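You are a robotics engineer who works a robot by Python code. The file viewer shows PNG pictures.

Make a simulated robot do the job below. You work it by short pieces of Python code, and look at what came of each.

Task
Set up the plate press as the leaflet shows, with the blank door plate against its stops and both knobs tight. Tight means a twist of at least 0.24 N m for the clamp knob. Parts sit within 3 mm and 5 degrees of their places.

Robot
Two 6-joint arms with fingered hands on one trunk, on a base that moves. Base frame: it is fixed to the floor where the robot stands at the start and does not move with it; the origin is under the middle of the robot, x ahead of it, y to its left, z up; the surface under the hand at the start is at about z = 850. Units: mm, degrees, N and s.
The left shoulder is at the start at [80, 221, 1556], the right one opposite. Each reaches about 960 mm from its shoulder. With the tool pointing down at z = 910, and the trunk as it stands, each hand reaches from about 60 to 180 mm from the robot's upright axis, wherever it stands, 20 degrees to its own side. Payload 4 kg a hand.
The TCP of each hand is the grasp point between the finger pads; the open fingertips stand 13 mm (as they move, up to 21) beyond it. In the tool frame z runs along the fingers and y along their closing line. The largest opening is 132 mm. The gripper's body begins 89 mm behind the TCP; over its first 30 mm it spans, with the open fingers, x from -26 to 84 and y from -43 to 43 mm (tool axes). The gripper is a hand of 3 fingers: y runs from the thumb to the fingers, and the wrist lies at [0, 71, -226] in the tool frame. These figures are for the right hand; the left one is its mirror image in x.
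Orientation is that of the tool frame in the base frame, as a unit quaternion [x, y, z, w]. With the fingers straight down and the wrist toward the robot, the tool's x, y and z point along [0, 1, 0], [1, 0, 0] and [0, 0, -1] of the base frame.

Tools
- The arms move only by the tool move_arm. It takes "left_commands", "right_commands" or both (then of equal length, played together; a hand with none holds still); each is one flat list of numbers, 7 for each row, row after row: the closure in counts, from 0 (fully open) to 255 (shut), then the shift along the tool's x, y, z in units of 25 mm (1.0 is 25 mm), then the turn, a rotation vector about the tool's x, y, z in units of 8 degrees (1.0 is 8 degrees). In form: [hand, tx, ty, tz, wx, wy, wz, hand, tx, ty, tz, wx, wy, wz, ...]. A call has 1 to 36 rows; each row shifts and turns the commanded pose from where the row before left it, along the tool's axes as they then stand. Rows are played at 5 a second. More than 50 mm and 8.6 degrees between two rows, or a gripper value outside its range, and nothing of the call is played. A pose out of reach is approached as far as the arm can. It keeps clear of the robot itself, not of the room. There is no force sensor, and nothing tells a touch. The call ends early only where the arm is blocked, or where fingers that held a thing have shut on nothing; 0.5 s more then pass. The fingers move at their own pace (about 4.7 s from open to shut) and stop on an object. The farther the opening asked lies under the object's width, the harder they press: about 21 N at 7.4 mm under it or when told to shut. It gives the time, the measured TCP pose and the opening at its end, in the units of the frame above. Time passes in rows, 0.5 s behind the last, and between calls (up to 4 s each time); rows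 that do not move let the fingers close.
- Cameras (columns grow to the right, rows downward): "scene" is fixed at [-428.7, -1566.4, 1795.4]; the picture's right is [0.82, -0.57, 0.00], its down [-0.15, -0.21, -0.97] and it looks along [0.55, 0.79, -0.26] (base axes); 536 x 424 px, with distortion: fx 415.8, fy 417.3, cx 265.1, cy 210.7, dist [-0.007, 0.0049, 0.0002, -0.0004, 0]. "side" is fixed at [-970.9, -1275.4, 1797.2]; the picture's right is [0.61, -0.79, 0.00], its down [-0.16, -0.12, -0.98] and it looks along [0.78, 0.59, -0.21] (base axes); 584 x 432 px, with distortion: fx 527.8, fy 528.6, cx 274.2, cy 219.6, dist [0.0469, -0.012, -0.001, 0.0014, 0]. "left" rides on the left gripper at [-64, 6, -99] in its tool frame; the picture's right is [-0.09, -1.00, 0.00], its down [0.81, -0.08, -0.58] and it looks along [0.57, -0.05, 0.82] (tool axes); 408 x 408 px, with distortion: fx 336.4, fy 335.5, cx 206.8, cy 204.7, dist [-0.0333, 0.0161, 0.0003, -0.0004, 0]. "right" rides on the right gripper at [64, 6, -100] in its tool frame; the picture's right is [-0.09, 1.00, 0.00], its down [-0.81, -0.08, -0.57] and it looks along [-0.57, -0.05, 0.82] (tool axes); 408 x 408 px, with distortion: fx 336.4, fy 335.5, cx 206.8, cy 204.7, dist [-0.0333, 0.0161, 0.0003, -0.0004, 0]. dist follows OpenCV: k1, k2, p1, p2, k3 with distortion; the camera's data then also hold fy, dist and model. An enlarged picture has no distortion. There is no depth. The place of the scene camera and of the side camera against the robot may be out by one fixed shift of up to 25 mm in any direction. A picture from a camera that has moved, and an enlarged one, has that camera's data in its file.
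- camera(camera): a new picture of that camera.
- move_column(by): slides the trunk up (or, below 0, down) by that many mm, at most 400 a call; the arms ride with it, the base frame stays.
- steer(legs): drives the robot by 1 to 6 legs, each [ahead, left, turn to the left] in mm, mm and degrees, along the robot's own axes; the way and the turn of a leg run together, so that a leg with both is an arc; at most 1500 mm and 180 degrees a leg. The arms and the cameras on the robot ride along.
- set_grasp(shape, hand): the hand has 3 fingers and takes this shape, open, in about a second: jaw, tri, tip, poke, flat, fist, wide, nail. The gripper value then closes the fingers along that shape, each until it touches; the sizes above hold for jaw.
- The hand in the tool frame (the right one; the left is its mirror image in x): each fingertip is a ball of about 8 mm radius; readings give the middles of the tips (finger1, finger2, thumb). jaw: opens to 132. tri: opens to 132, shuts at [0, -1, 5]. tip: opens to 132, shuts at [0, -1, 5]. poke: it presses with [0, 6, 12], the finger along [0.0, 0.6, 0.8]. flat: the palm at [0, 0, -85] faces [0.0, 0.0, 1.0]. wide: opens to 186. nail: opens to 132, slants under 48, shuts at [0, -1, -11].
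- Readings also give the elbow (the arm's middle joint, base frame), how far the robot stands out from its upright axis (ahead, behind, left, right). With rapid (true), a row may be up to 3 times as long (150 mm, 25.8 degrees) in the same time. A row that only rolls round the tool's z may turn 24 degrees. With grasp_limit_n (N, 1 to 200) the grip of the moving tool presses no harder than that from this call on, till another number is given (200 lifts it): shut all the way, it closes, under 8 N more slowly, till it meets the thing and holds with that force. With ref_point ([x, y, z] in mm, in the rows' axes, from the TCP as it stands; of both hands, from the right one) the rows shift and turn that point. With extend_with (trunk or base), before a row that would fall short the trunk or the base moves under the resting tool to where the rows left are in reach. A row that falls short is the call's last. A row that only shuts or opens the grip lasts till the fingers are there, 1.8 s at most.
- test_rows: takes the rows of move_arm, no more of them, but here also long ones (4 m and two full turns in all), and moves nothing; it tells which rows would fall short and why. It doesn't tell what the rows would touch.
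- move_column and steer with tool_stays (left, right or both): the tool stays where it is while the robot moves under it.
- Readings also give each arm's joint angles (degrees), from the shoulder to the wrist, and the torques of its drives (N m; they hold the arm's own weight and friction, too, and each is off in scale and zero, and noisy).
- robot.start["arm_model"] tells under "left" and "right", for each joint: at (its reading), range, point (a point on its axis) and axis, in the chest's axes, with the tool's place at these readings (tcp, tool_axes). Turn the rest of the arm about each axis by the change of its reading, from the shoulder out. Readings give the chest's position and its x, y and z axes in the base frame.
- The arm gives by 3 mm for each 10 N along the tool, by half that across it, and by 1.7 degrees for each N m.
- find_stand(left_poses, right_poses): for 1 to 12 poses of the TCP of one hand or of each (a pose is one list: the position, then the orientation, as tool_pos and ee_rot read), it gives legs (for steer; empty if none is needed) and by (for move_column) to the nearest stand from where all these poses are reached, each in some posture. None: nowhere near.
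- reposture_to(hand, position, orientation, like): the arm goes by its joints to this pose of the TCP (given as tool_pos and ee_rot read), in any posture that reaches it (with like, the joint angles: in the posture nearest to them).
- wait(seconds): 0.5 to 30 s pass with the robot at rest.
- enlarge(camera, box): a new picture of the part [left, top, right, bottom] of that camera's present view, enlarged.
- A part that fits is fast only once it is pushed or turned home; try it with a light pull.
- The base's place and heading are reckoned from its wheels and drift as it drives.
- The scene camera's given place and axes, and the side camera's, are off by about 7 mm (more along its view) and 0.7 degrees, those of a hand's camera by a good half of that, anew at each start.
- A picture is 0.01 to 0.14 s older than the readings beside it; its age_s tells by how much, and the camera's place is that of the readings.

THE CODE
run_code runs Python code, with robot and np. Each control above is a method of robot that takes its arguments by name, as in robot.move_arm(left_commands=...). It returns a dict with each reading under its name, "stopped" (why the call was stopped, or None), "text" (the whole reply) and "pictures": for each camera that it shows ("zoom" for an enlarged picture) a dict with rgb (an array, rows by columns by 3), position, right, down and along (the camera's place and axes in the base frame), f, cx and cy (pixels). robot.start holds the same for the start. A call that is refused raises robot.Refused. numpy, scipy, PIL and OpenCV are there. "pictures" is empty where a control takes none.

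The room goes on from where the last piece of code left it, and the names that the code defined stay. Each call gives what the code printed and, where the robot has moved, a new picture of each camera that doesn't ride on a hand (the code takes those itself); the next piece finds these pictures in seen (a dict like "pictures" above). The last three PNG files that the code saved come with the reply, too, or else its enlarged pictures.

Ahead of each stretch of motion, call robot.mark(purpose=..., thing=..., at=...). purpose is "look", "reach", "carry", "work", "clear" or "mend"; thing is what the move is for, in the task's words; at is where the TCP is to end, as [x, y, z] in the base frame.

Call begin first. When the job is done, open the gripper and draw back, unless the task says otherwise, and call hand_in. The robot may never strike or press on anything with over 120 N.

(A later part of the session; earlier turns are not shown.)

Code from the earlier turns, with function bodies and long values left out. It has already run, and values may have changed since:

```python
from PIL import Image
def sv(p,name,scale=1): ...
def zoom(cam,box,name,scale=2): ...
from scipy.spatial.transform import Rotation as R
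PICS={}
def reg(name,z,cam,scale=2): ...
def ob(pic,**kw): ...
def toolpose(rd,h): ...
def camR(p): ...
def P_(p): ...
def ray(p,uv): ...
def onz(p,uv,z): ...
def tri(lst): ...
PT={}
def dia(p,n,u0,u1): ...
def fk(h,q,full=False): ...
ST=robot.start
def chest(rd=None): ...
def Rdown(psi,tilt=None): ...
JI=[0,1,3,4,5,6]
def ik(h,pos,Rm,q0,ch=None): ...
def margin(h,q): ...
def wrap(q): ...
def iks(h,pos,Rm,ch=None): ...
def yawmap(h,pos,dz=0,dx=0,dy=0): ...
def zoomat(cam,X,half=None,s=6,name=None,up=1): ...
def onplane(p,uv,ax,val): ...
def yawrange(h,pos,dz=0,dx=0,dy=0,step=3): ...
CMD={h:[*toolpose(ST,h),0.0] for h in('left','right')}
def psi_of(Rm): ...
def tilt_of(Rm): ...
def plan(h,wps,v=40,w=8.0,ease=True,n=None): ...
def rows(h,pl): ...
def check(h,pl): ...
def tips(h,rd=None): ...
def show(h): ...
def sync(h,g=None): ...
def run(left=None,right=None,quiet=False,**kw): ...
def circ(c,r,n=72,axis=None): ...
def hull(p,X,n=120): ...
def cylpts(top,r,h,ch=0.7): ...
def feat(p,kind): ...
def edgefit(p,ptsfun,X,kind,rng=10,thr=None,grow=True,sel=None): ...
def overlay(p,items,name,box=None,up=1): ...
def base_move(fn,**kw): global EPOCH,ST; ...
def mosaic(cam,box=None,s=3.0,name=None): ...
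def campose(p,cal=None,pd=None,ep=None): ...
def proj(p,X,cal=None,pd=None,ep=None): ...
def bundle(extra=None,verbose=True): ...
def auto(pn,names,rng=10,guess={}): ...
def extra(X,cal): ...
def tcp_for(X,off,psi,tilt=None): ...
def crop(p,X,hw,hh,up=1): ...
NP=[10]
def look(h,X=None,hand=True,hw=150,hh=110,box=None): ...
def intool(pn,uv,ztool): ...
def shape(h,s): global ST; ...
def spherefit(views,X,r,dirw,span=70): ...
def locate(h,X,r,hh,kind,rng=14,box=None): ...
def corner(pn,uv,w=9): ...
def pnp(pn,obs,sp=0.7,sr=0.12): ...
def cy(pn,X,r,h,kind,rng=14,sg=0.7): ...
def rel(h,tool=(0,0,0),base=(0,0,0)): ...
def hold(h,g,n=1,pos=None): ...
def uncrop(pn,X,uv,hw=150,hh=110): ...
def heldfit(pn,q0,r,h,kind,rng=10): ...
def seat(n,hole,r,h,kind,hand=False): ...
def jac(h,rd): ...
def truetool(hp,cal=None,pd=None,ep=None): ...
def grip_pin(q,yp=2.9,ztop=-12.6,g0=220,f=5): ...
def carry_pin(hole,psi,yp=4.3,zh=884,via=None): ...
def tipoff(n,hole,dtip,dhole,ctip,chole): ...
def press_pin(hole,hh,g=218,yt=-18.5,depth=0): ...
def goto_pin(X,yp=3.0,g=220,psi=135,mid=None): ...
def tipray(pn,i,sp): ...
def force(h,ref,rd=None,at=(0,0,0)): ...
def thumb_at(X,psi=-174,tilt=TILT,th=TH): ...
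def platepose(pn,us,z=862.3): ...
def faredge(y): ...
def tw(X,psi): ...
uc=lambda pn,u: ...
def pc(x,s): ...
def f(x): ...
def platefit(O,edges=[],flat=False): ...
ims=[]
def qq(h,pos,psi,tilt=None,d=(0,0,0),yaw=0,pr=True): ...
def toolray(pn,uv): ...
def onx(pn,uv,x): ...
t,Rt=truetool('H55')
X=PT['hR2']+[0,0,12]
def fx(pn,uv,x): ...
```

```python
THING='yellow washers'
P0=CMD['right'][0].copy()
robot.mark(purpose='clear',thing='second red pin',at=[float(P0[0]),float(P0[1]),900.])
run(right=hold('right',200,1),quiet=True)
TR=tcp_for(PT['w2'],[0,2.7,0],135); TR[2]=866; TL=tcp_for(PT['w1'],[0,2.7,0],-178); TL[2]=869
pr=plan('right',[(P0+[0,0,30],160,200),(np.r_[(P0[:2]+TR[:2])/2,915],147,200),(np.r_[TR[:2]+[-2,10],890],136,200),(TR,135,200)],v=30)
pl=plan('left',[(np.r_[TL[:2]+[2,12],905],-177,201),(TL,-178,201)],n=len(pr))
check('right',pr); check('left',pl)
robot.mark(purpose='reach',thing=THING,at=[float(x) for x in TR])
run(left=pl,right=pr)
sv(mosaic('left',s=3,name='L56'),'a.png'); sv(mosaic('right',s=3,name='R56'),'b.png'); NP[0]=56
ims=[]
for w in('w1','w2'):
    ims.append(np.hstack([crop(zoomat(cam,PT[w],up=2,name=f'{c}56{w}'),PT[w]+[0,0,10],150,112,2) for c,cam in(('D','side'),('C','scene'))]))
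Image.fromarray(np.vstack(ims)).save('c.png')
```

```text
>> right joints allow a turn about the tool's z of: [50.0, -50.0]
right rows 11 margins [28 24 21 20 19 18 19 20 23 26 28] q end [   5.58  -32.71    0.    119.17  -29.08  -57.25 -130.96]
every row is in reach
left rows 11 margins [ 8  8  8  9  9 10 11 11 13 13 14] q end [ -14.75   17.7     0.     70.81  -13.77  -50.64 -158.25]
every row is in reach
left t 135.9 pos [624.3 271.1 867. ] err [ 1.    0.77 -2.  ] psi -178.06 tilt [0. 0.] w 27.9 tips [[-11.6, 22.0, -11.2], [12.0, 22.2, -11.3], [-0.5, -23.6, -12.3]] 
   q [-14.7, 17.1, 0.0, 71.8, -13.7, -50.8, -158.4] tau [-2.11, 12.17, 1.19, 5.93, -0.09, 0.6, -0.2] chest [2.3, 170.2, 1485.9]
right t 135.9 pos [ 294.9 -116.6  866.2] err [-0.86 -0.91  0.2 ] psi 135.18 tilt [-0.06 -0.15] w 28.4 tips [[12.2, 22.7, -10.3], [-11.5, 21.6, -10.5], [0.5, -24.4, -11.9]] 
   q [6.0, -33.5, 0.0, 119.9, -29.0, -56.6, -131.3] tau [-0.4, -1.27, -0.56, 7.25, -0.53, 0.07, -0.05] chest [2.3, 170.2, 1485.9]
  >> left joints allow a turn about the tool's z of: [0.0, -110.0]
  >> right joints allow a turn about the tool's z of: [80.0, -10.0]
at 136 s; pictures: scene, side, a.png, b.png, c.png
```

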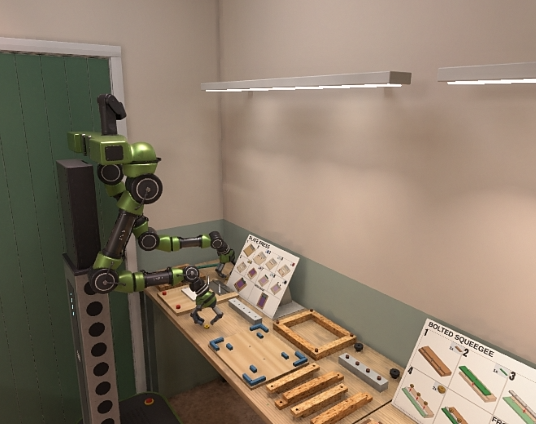

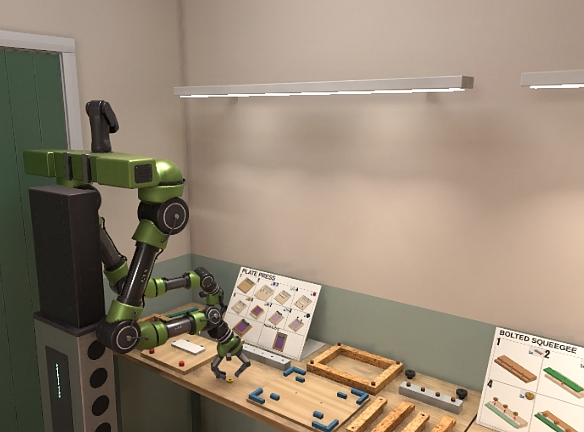

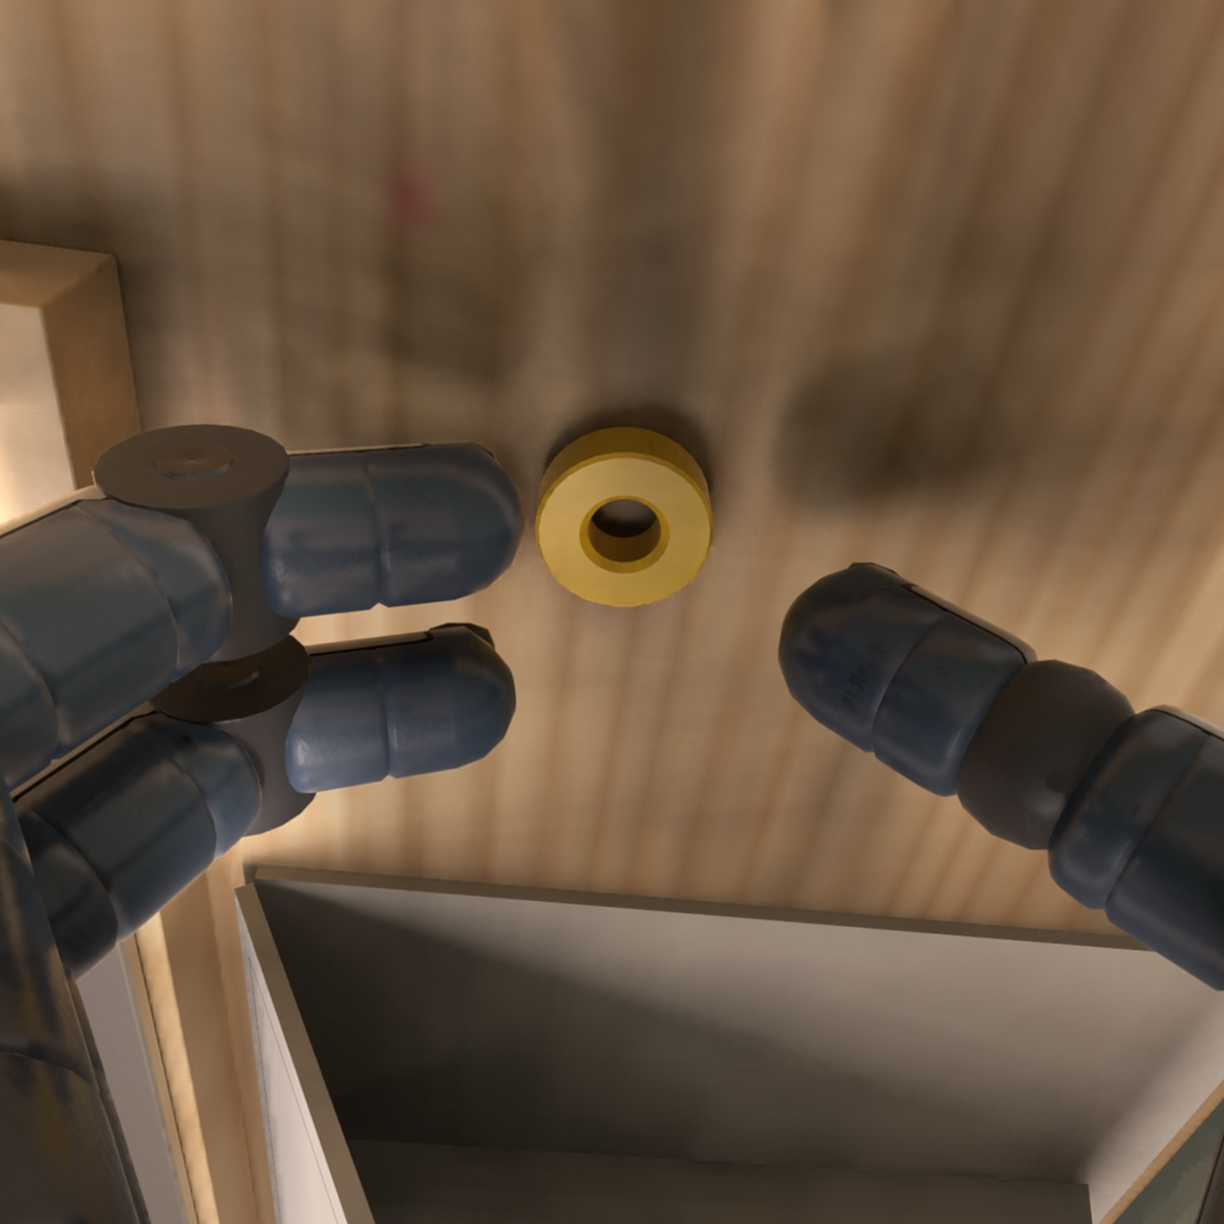

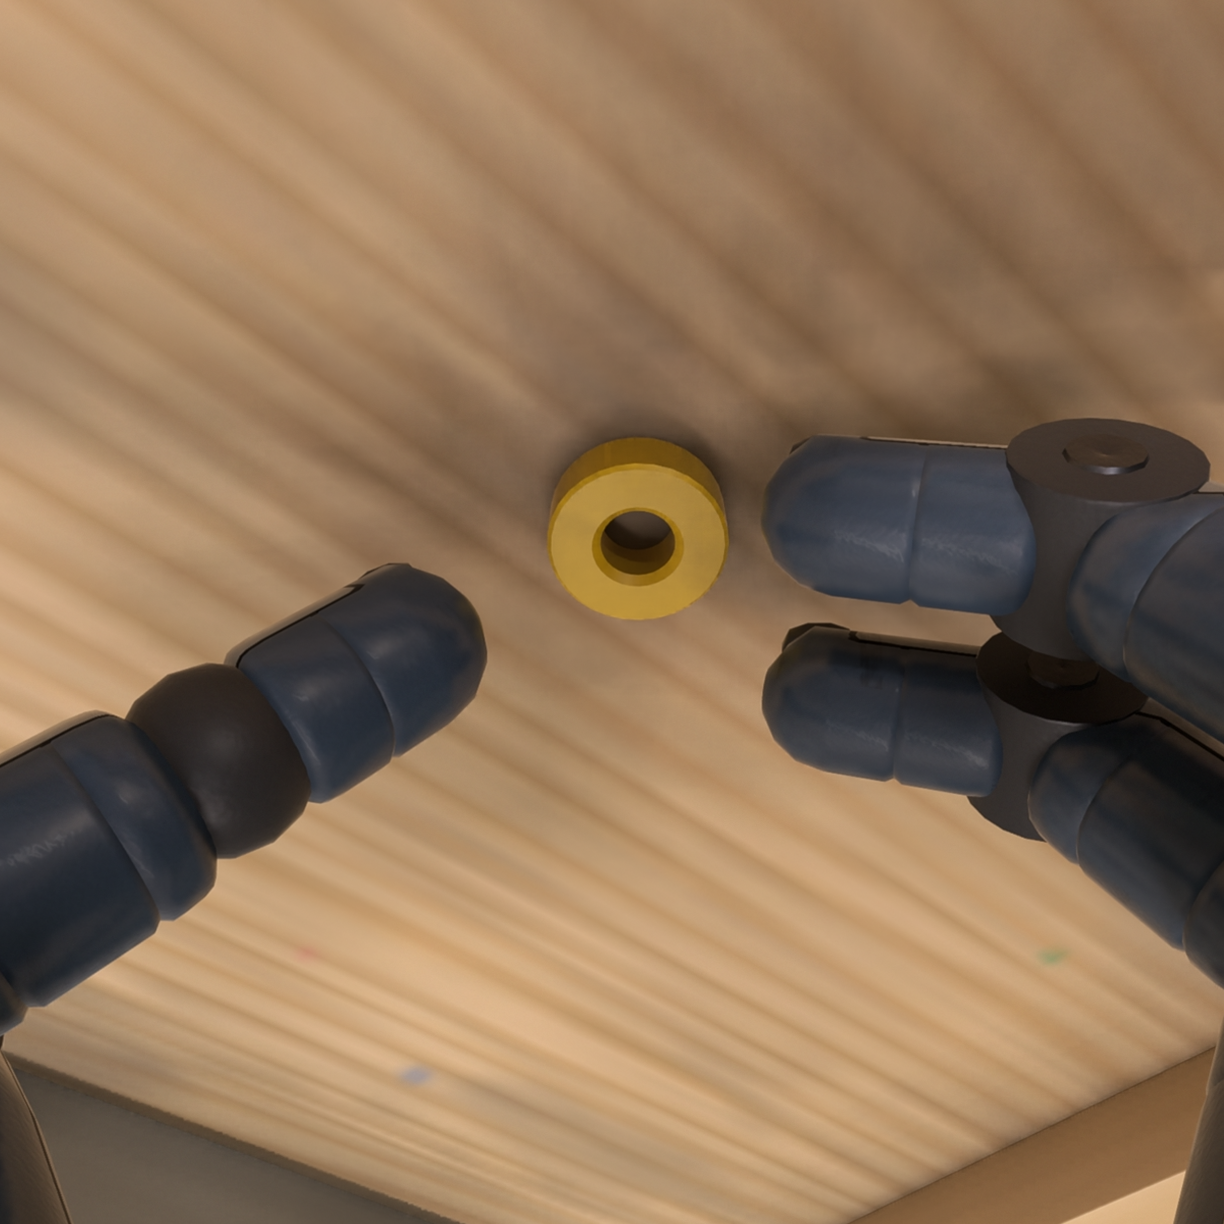

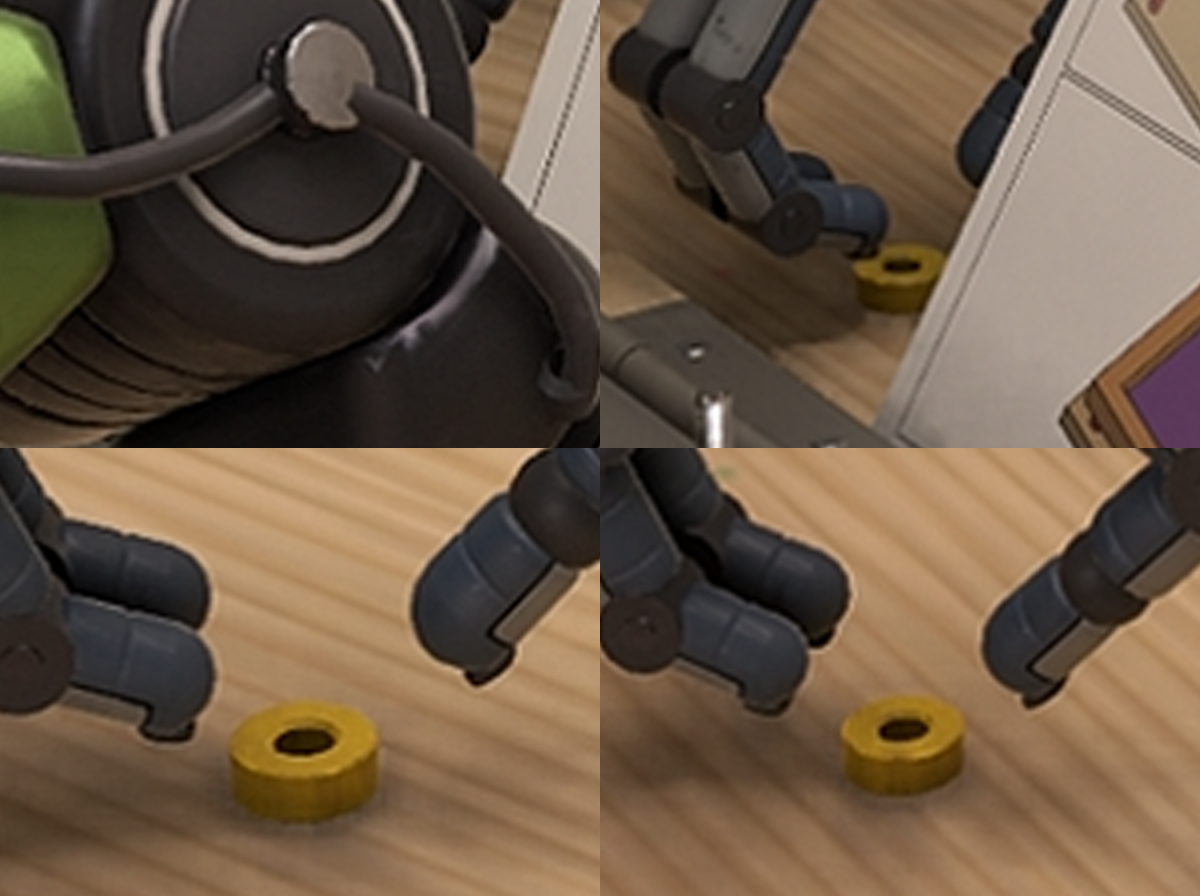

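```python
def fitcyl_tool(pn,X,r,h,kind,rng=14):
    for it in range(3):
        uv,dr,ni,Y=edgefit(pn,lambda X:cylpts(X,r,h),X,kind,rng=rng if it==0 else 5); X=onz(pn,uv,X[2])
    t,Rt=truetool(pn); q=(X-t)@Rt; print(pn,'X',X,'dr %.2f inl %d'%(dr,ni),'tool',q,'t',t); return q
qL=fitcyl_tool('L56',np.r_[PT['w1'][:2],858.3],11,8,'yellow'); qR=fitcyl_tool('R56',np.r_[PT['w2'][:2],858.3],11,8,'yellow')
pnp('L56',[cy('L56',np.r_[PT['w1'][:2]+[0.8,0.8],858.3],11,8,'yellow',sg=2),(PT['bFL'],(43,306),1.5),(np.r_[PT['bFL'][:2],850.3],(118,255),1.5),(PT['dot1'],(410,198),4)])
qL=fitcyl_tool('L56',np.r_[PT['w1'][:2],858.3],11,8,'yellow')
# right hand from the fixed cameras: ball centres
X=PT['w2']+[0,0,10]
def un(pn,X,uv,hw=150,hh=112,up=2):
    u=proj(pn,X); return np.array([int(u[0]-hw)+uv[0]/up,int(u[1]-hh)+uv[1]/up])
t,Rt=truetool('R56')
def balls(t,Rt,yf,yt,zf=-11.3,zt=-13.3): return [(t+Rt@[-11.7,yf,zf],7.7),(t+Rt@[11.7,yf,zf],7.7),(t+Rt@[0,yt,zt],8.7)]
ims=[]
for pn in('D56w2','C56w2'):
    o,_=campose(PICS[pn]); u=proj(pn,X)
    ims.append(overlay(pn,[circ(c,r,axis=c-o) for c,r in balls(t,Rt,22,-23.3)]+[cylpts(t+Rt@qR,11,8)],None,box=[u[0]-120,u[1]-90,u[0]+120,u[1]+90],up=5)[:890,:1190])
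Image.fromarray(ims[0]).save('a.png'); Image.fromarray(ims[1]).save('b.png')
t,Rt=truetool('L56'); pn='C56w1'; o,_=campose(PICS[pn]); u=proj(pn,PT['w1'])
overlay(pn,[circ(c,r,axis=c-o) for c,r in balls(t,Rt,22,-23.3)]+[cylpts(t+Rt@qL,11,8)],'c.png',box=[u[0]-120,u[1]-100,u[0]+120,u[1]+80],up=5);
```

```text
L56 X [620.98 269.21 858.3 ] dr 0.37 inl 91 tool [0.11 2.31 7.62] t [623.27 269.4  865.92]
R56 X [ 294.68 -113.07  858.3 ] dr -0.88 inl 111 tool [-1.5   2.32  7.71] t [ 295.25 -115.76  866.02]
pnp L56 pd [ 0.   -0.45 -1.58  0.09  0.   -0.17] res [ 5.41 -6.24 -0.07  1.21 -1.91  0.41  0.41 -1.4 ] 
  true tool [623.08 270.82 866.85] minus reading [-1.22 -0.28 -0.15] psi -177.95 [0.06 0.08]
L56 X [620.84 270.12 858.3 ] dr 1.09 inl 92 tool [0.63 2.25 8.56] t [623.08 270.82 866.85]
at 136 s; pictures: a.png, b.png, c.png
```

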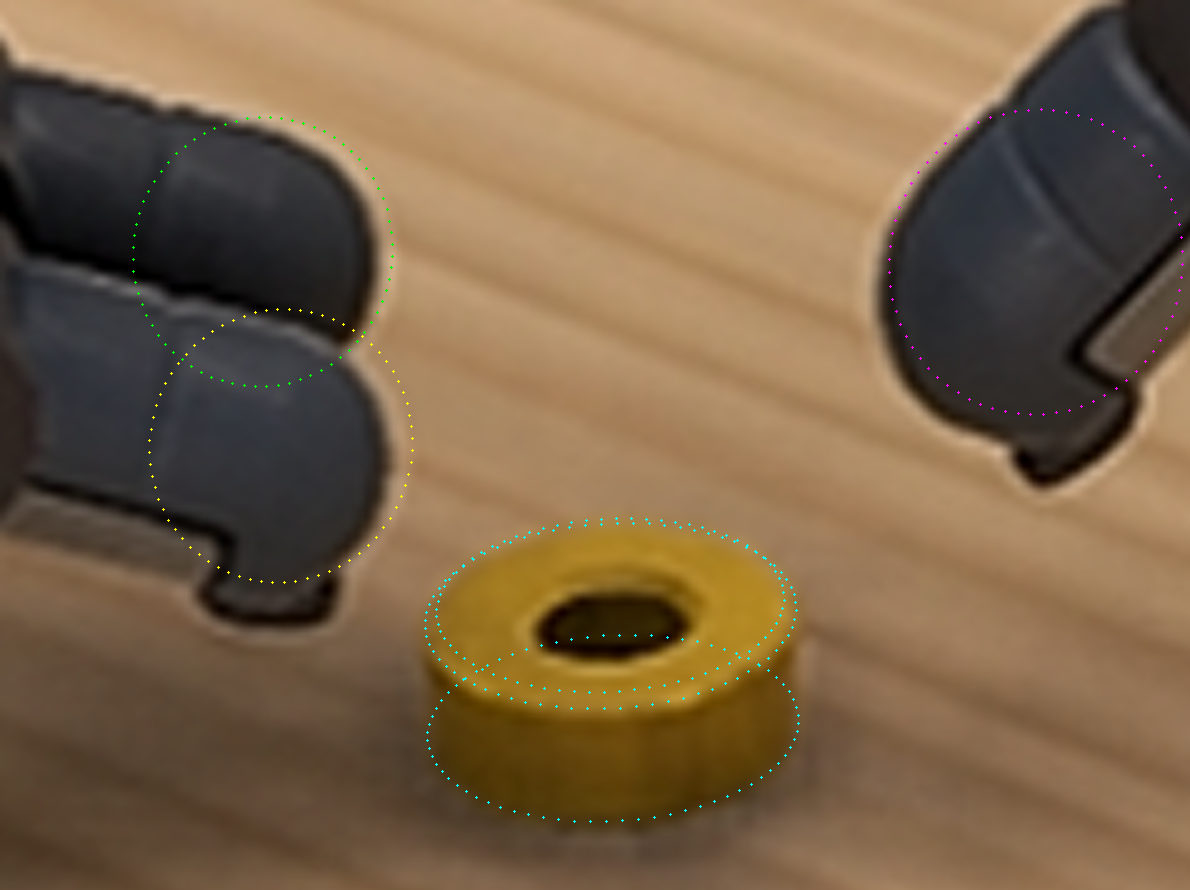

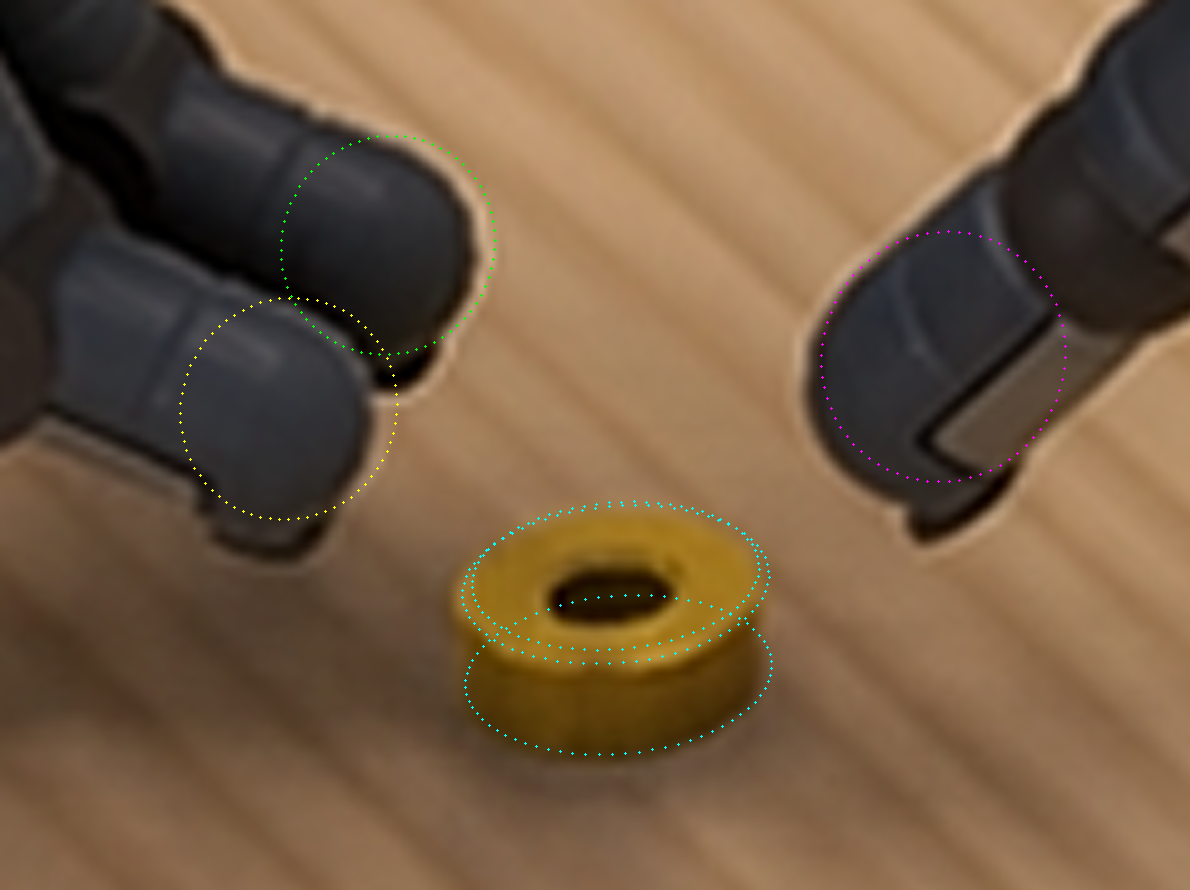

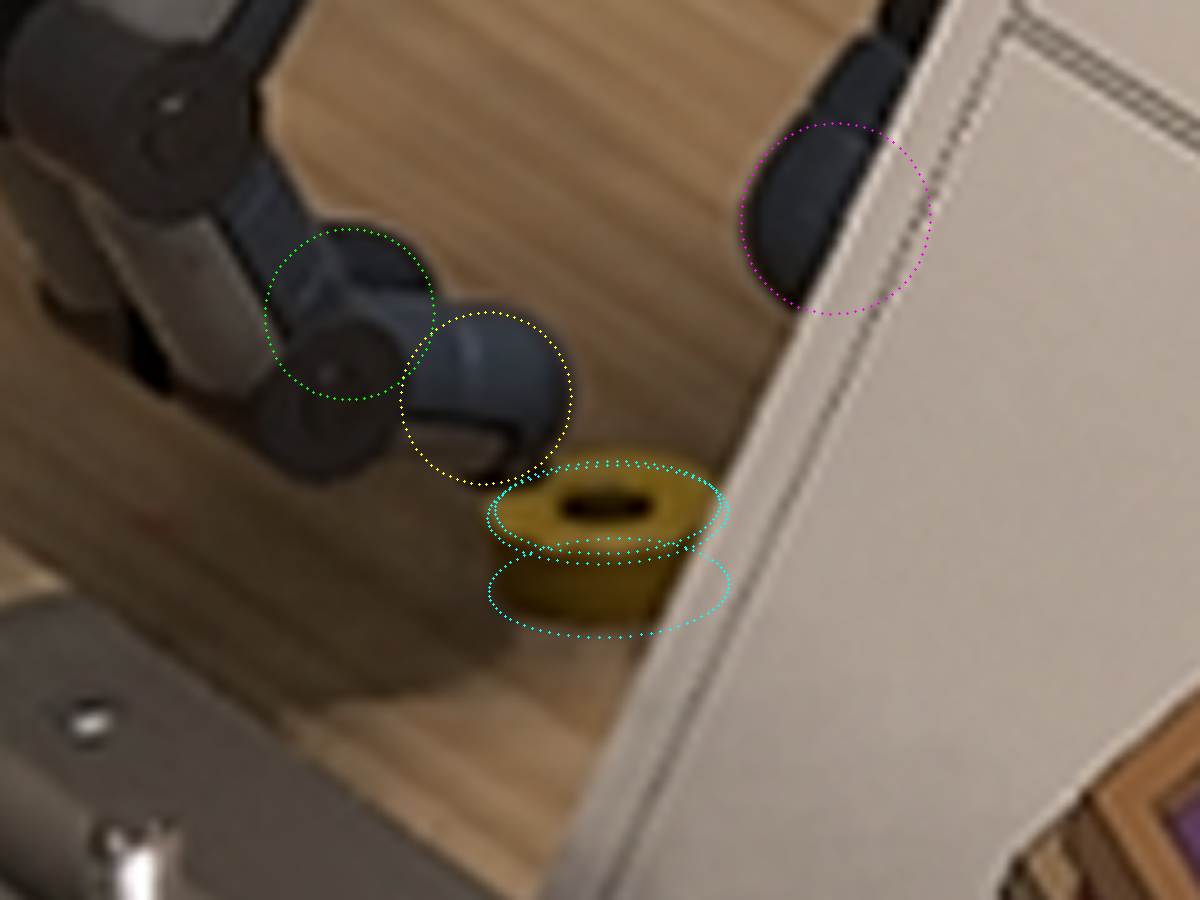

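```python
ref=ST; pls={}
for h,q in(('left',np.array([0.4,2.3,8.2])),('right',np.array([-1.4,2.3,7.8]))):
    d=q-[0,2.0,-11.9]; g0=CMD[h][2]
    A0=rel(h,(d[0],d[1],7)); A=rel(h,(d[0],d[1],d[2]-4)); B=rel(h,d)
    pls[h]=hold(h,g0,1,A0)+hold(h,g0,1,A)+hold(h,g0,2,B)+hold(h,255,3,B)
robot.mark(purpose='reach',thing=THING,at=[float(x) for x in B])
run(**pls,grasp_limit_n=5); print(force('left',ref),force('right',ref))
def look2(XL,XR):
    NP[0]+=1; n=NP[0]
    sv(mosaic('left',s=3,name=f'L{n}'),'a.png'); sv(mosaic('right',s=3,name=f'R{n}'),'b.png'); ims=[]
    for w,X in(('l',XL),('r',XR)):
        ims.append(np.hstack([crop(zoomat(cam,X,up=2,name=f'{c}{n}{w}'),X,150,112,2) for c,cam in(('D','side'),('C','scene'))]))
    Image.fromarray(np.vstack(ims)).save('c.png'); print('pictures',n); return n
look2(PT['w1']+[0,0,5],PT['w2']+[0,0,5])
```

```text
left t 138.5 pos [623.6 270.2 847. ] err [ 0.58  0.28 -1.9 ] psi -178.06 tilt [0. 0.] w 14.5 tips [[-12.6, 14.1, -10.9], [12.7, 14.1, -10.9], [-0.1, -15.9, -13.2]] 
   q [-14.8, 17.6, 0.0, 67.8, -14.5, -47.4, -157.2] tau [-2.83, 10.26, 1.62, 4.76, -0.1, 0.08, -0.27] chest [1.7, 169.9, 1485.7]
right t 138.5 pos [ 297.2 -115.5  846.7] err [ 0.66 -1.01  0.4 ] psi 135.18 tilt [-0.06 -0.15] w 15.2 tips [[11.8, 14.9, -11.1], [-12.3, 14.4, -11.0], [0.3, -17.2, -13.4]] 
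   q [5.3, -32.8, 0.0, 116.3, -30.4, -54.4, -128.8] tau [0.31, -2.38, -0.46, 6.12, -0.23, -0.13, -0.16] chest [1.7, 169.9, 1485.7]
  >> left joints allow a turn about the tool's z of: [10.0, -100.0]
  >> right joints allow a turn about the tool's z of: [90.0, -10.0]
[ 2.06 -0.37  1.15] [ 0.84 -0.32  2.42]
pictures 57
at 139 s; pictures: scene, side, a.png, b.png, c.png
```

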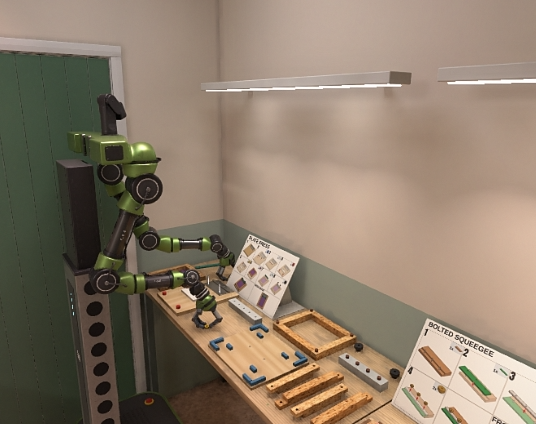

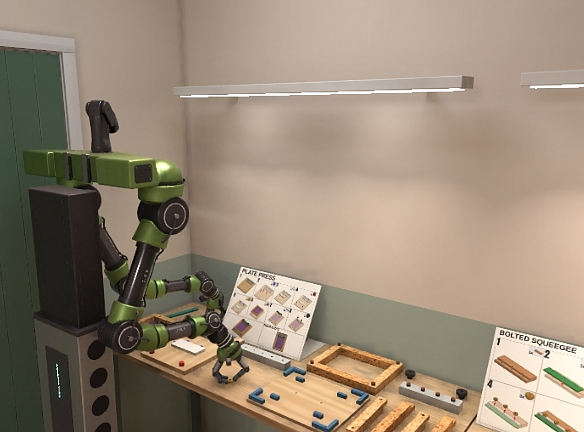

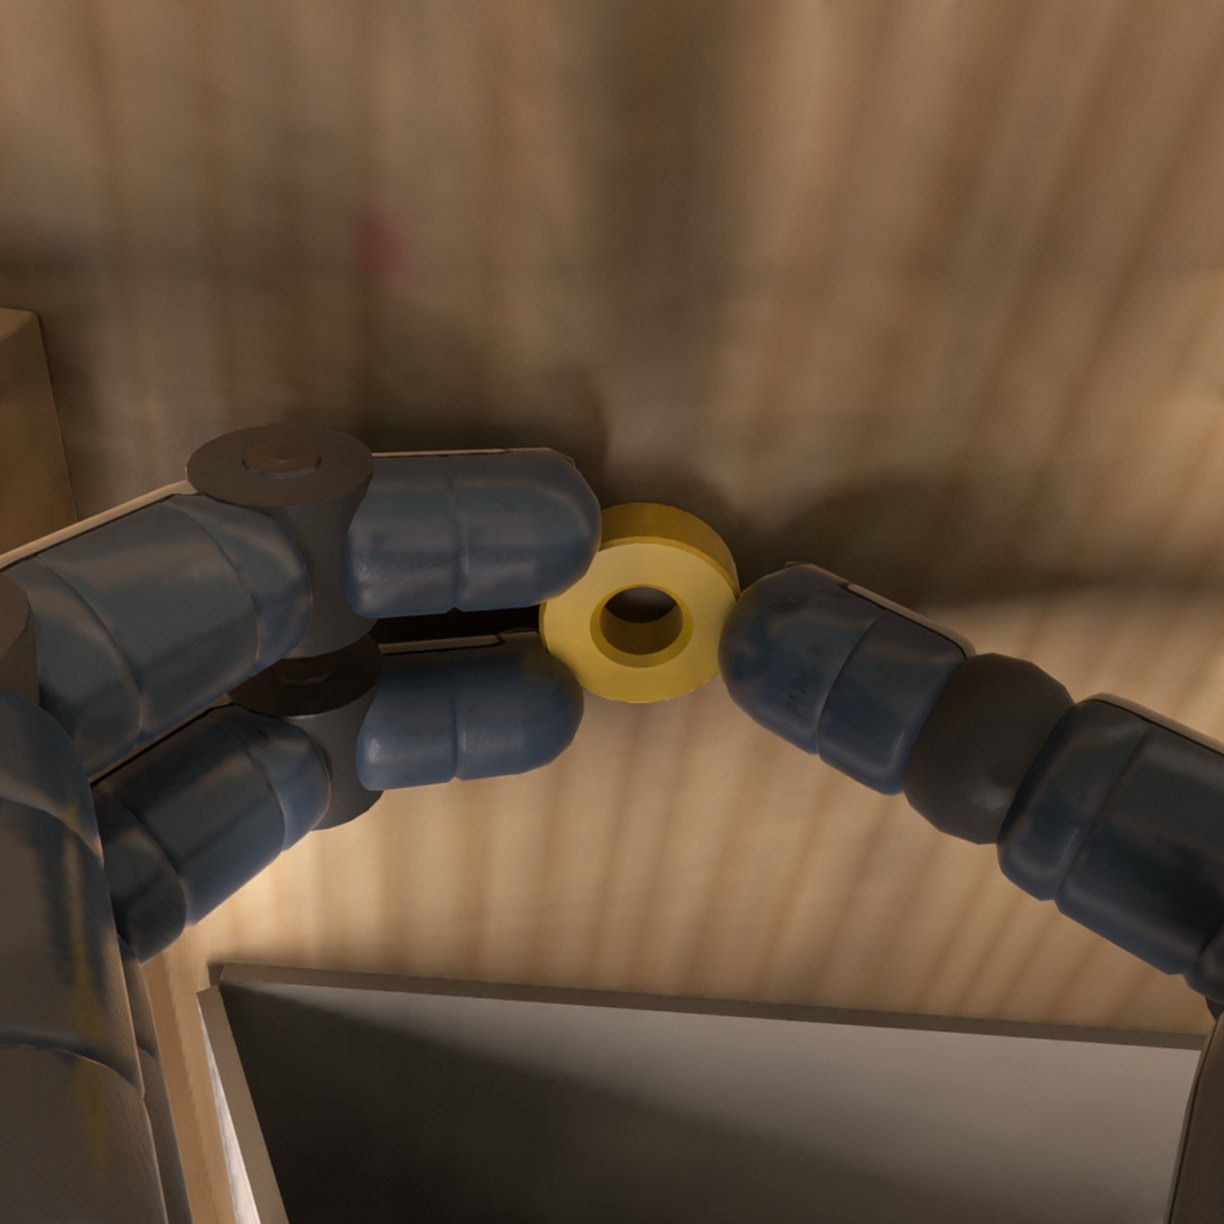

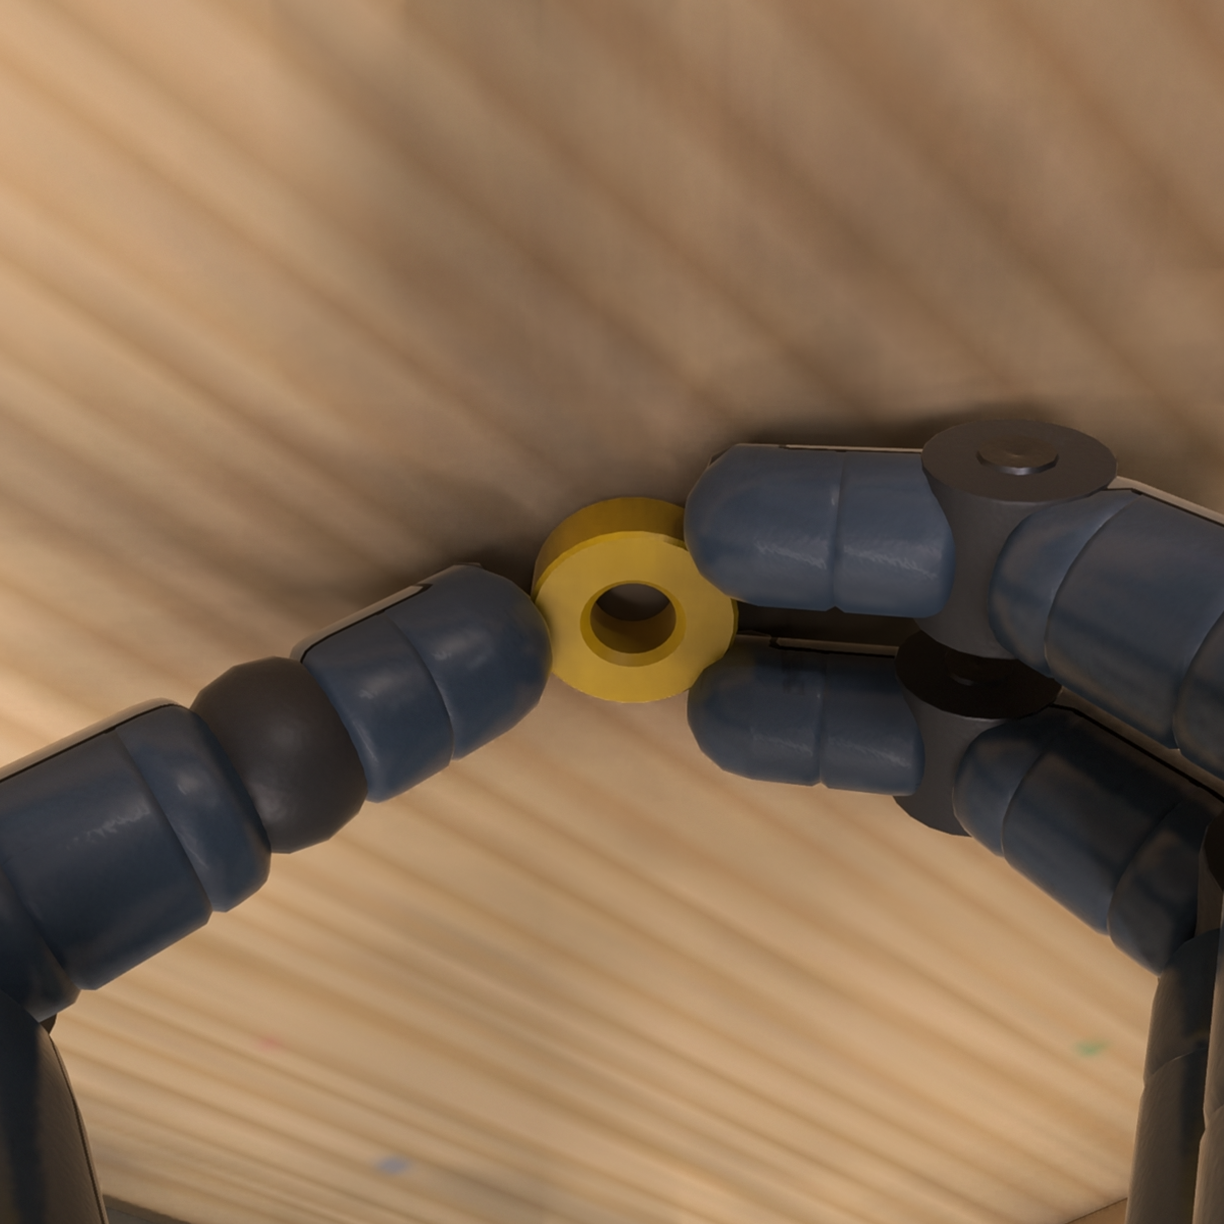

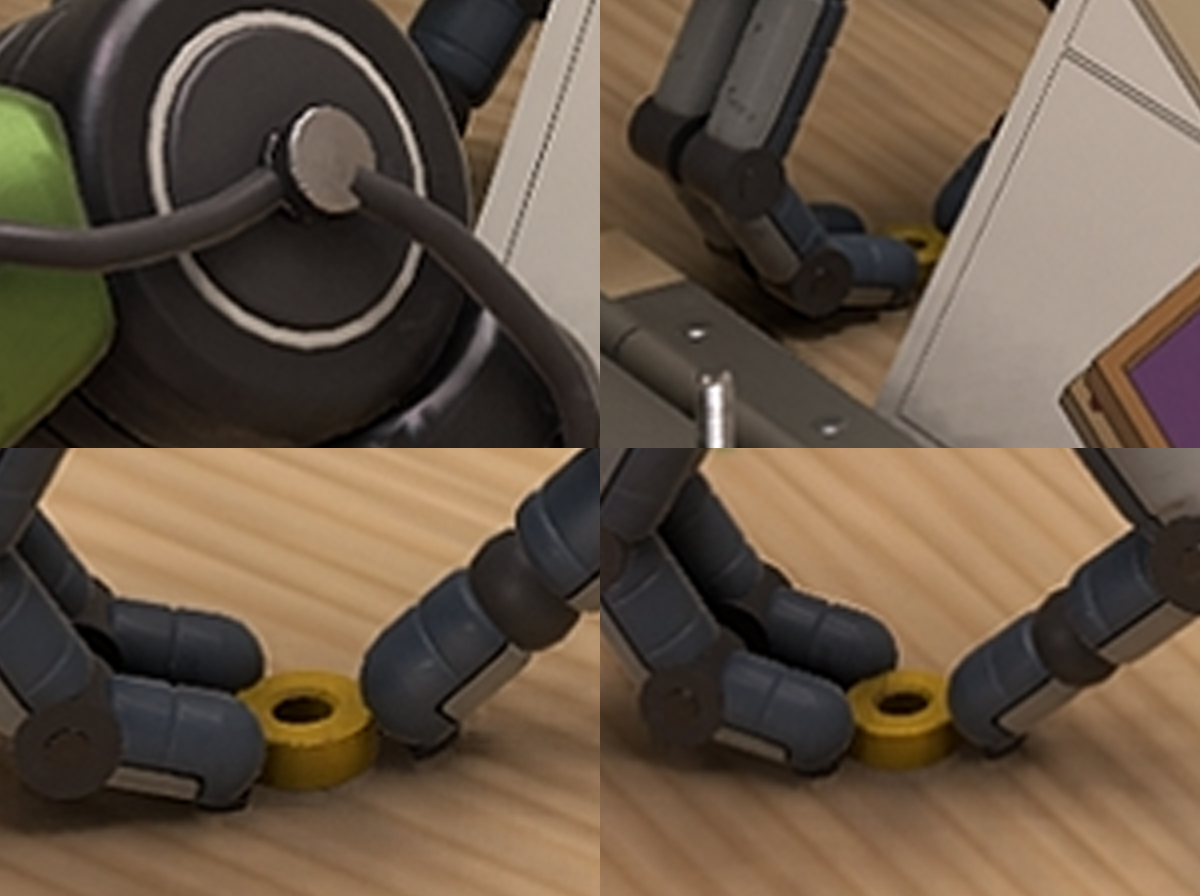

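```python
robot.mark(purpose='carry',thing=THING,at=[float(x) for x in rel('right',(0,0,-14))])
run(**{h:sum([hold(h,255,1,rel(h,(0,0,-z))) for z in(3,8,14)],[]) for h in('left','right')})
look2(PT['w1']+[0,0,12],PT['w2']+[0,0,12])
```

```text
left t 139.6 pos [622.6 270.  860.2] err [-0.42  0.08 -2.7 ] psi -178.06 tilt [0. 0.] w 14.4 tips [[-12.6, 14.1, -10.9], [12.7, 14.1, -10.9], [-0.1, -15.9, -13.2]] 
   q [-14.8, 17.2, 0.0, 70.6, -14.0, -49.8, -157.9] tau [-2.36, 11.83, 1.58, 6.12, -0.17, 0.23, -0.27] chest [2.0, 169.8, 1485.7]
right t 139.6 pos [ 296.2 -115.2  861.4] err [-0.34 -0.71  1.1 ] psi 135.18 tilt [-0.06 -0.15] w 14.7 tips [[11.8, 14.9, -11.1], [-12.3, 14.4, -11.0], [-0.4, -16.2, -13.7]] 
   q [5.3, -33.2, 0.0, 118.8, -29.6, -56.2, -130.2] tau [0.05, -0.95, -0.54, 7.57, -0.36, 0.07, -0.14] chest [2.0, 169.8, 1485.7]
  >> left joints allow a turn about the tool's z of: [10.0, -110.0]
  >> right joints allow a turn about the tool's z of: [80.0, -10.0]
pictures 58
at 140 s; pictures: scene, side, a.png, b.png, c.png
```

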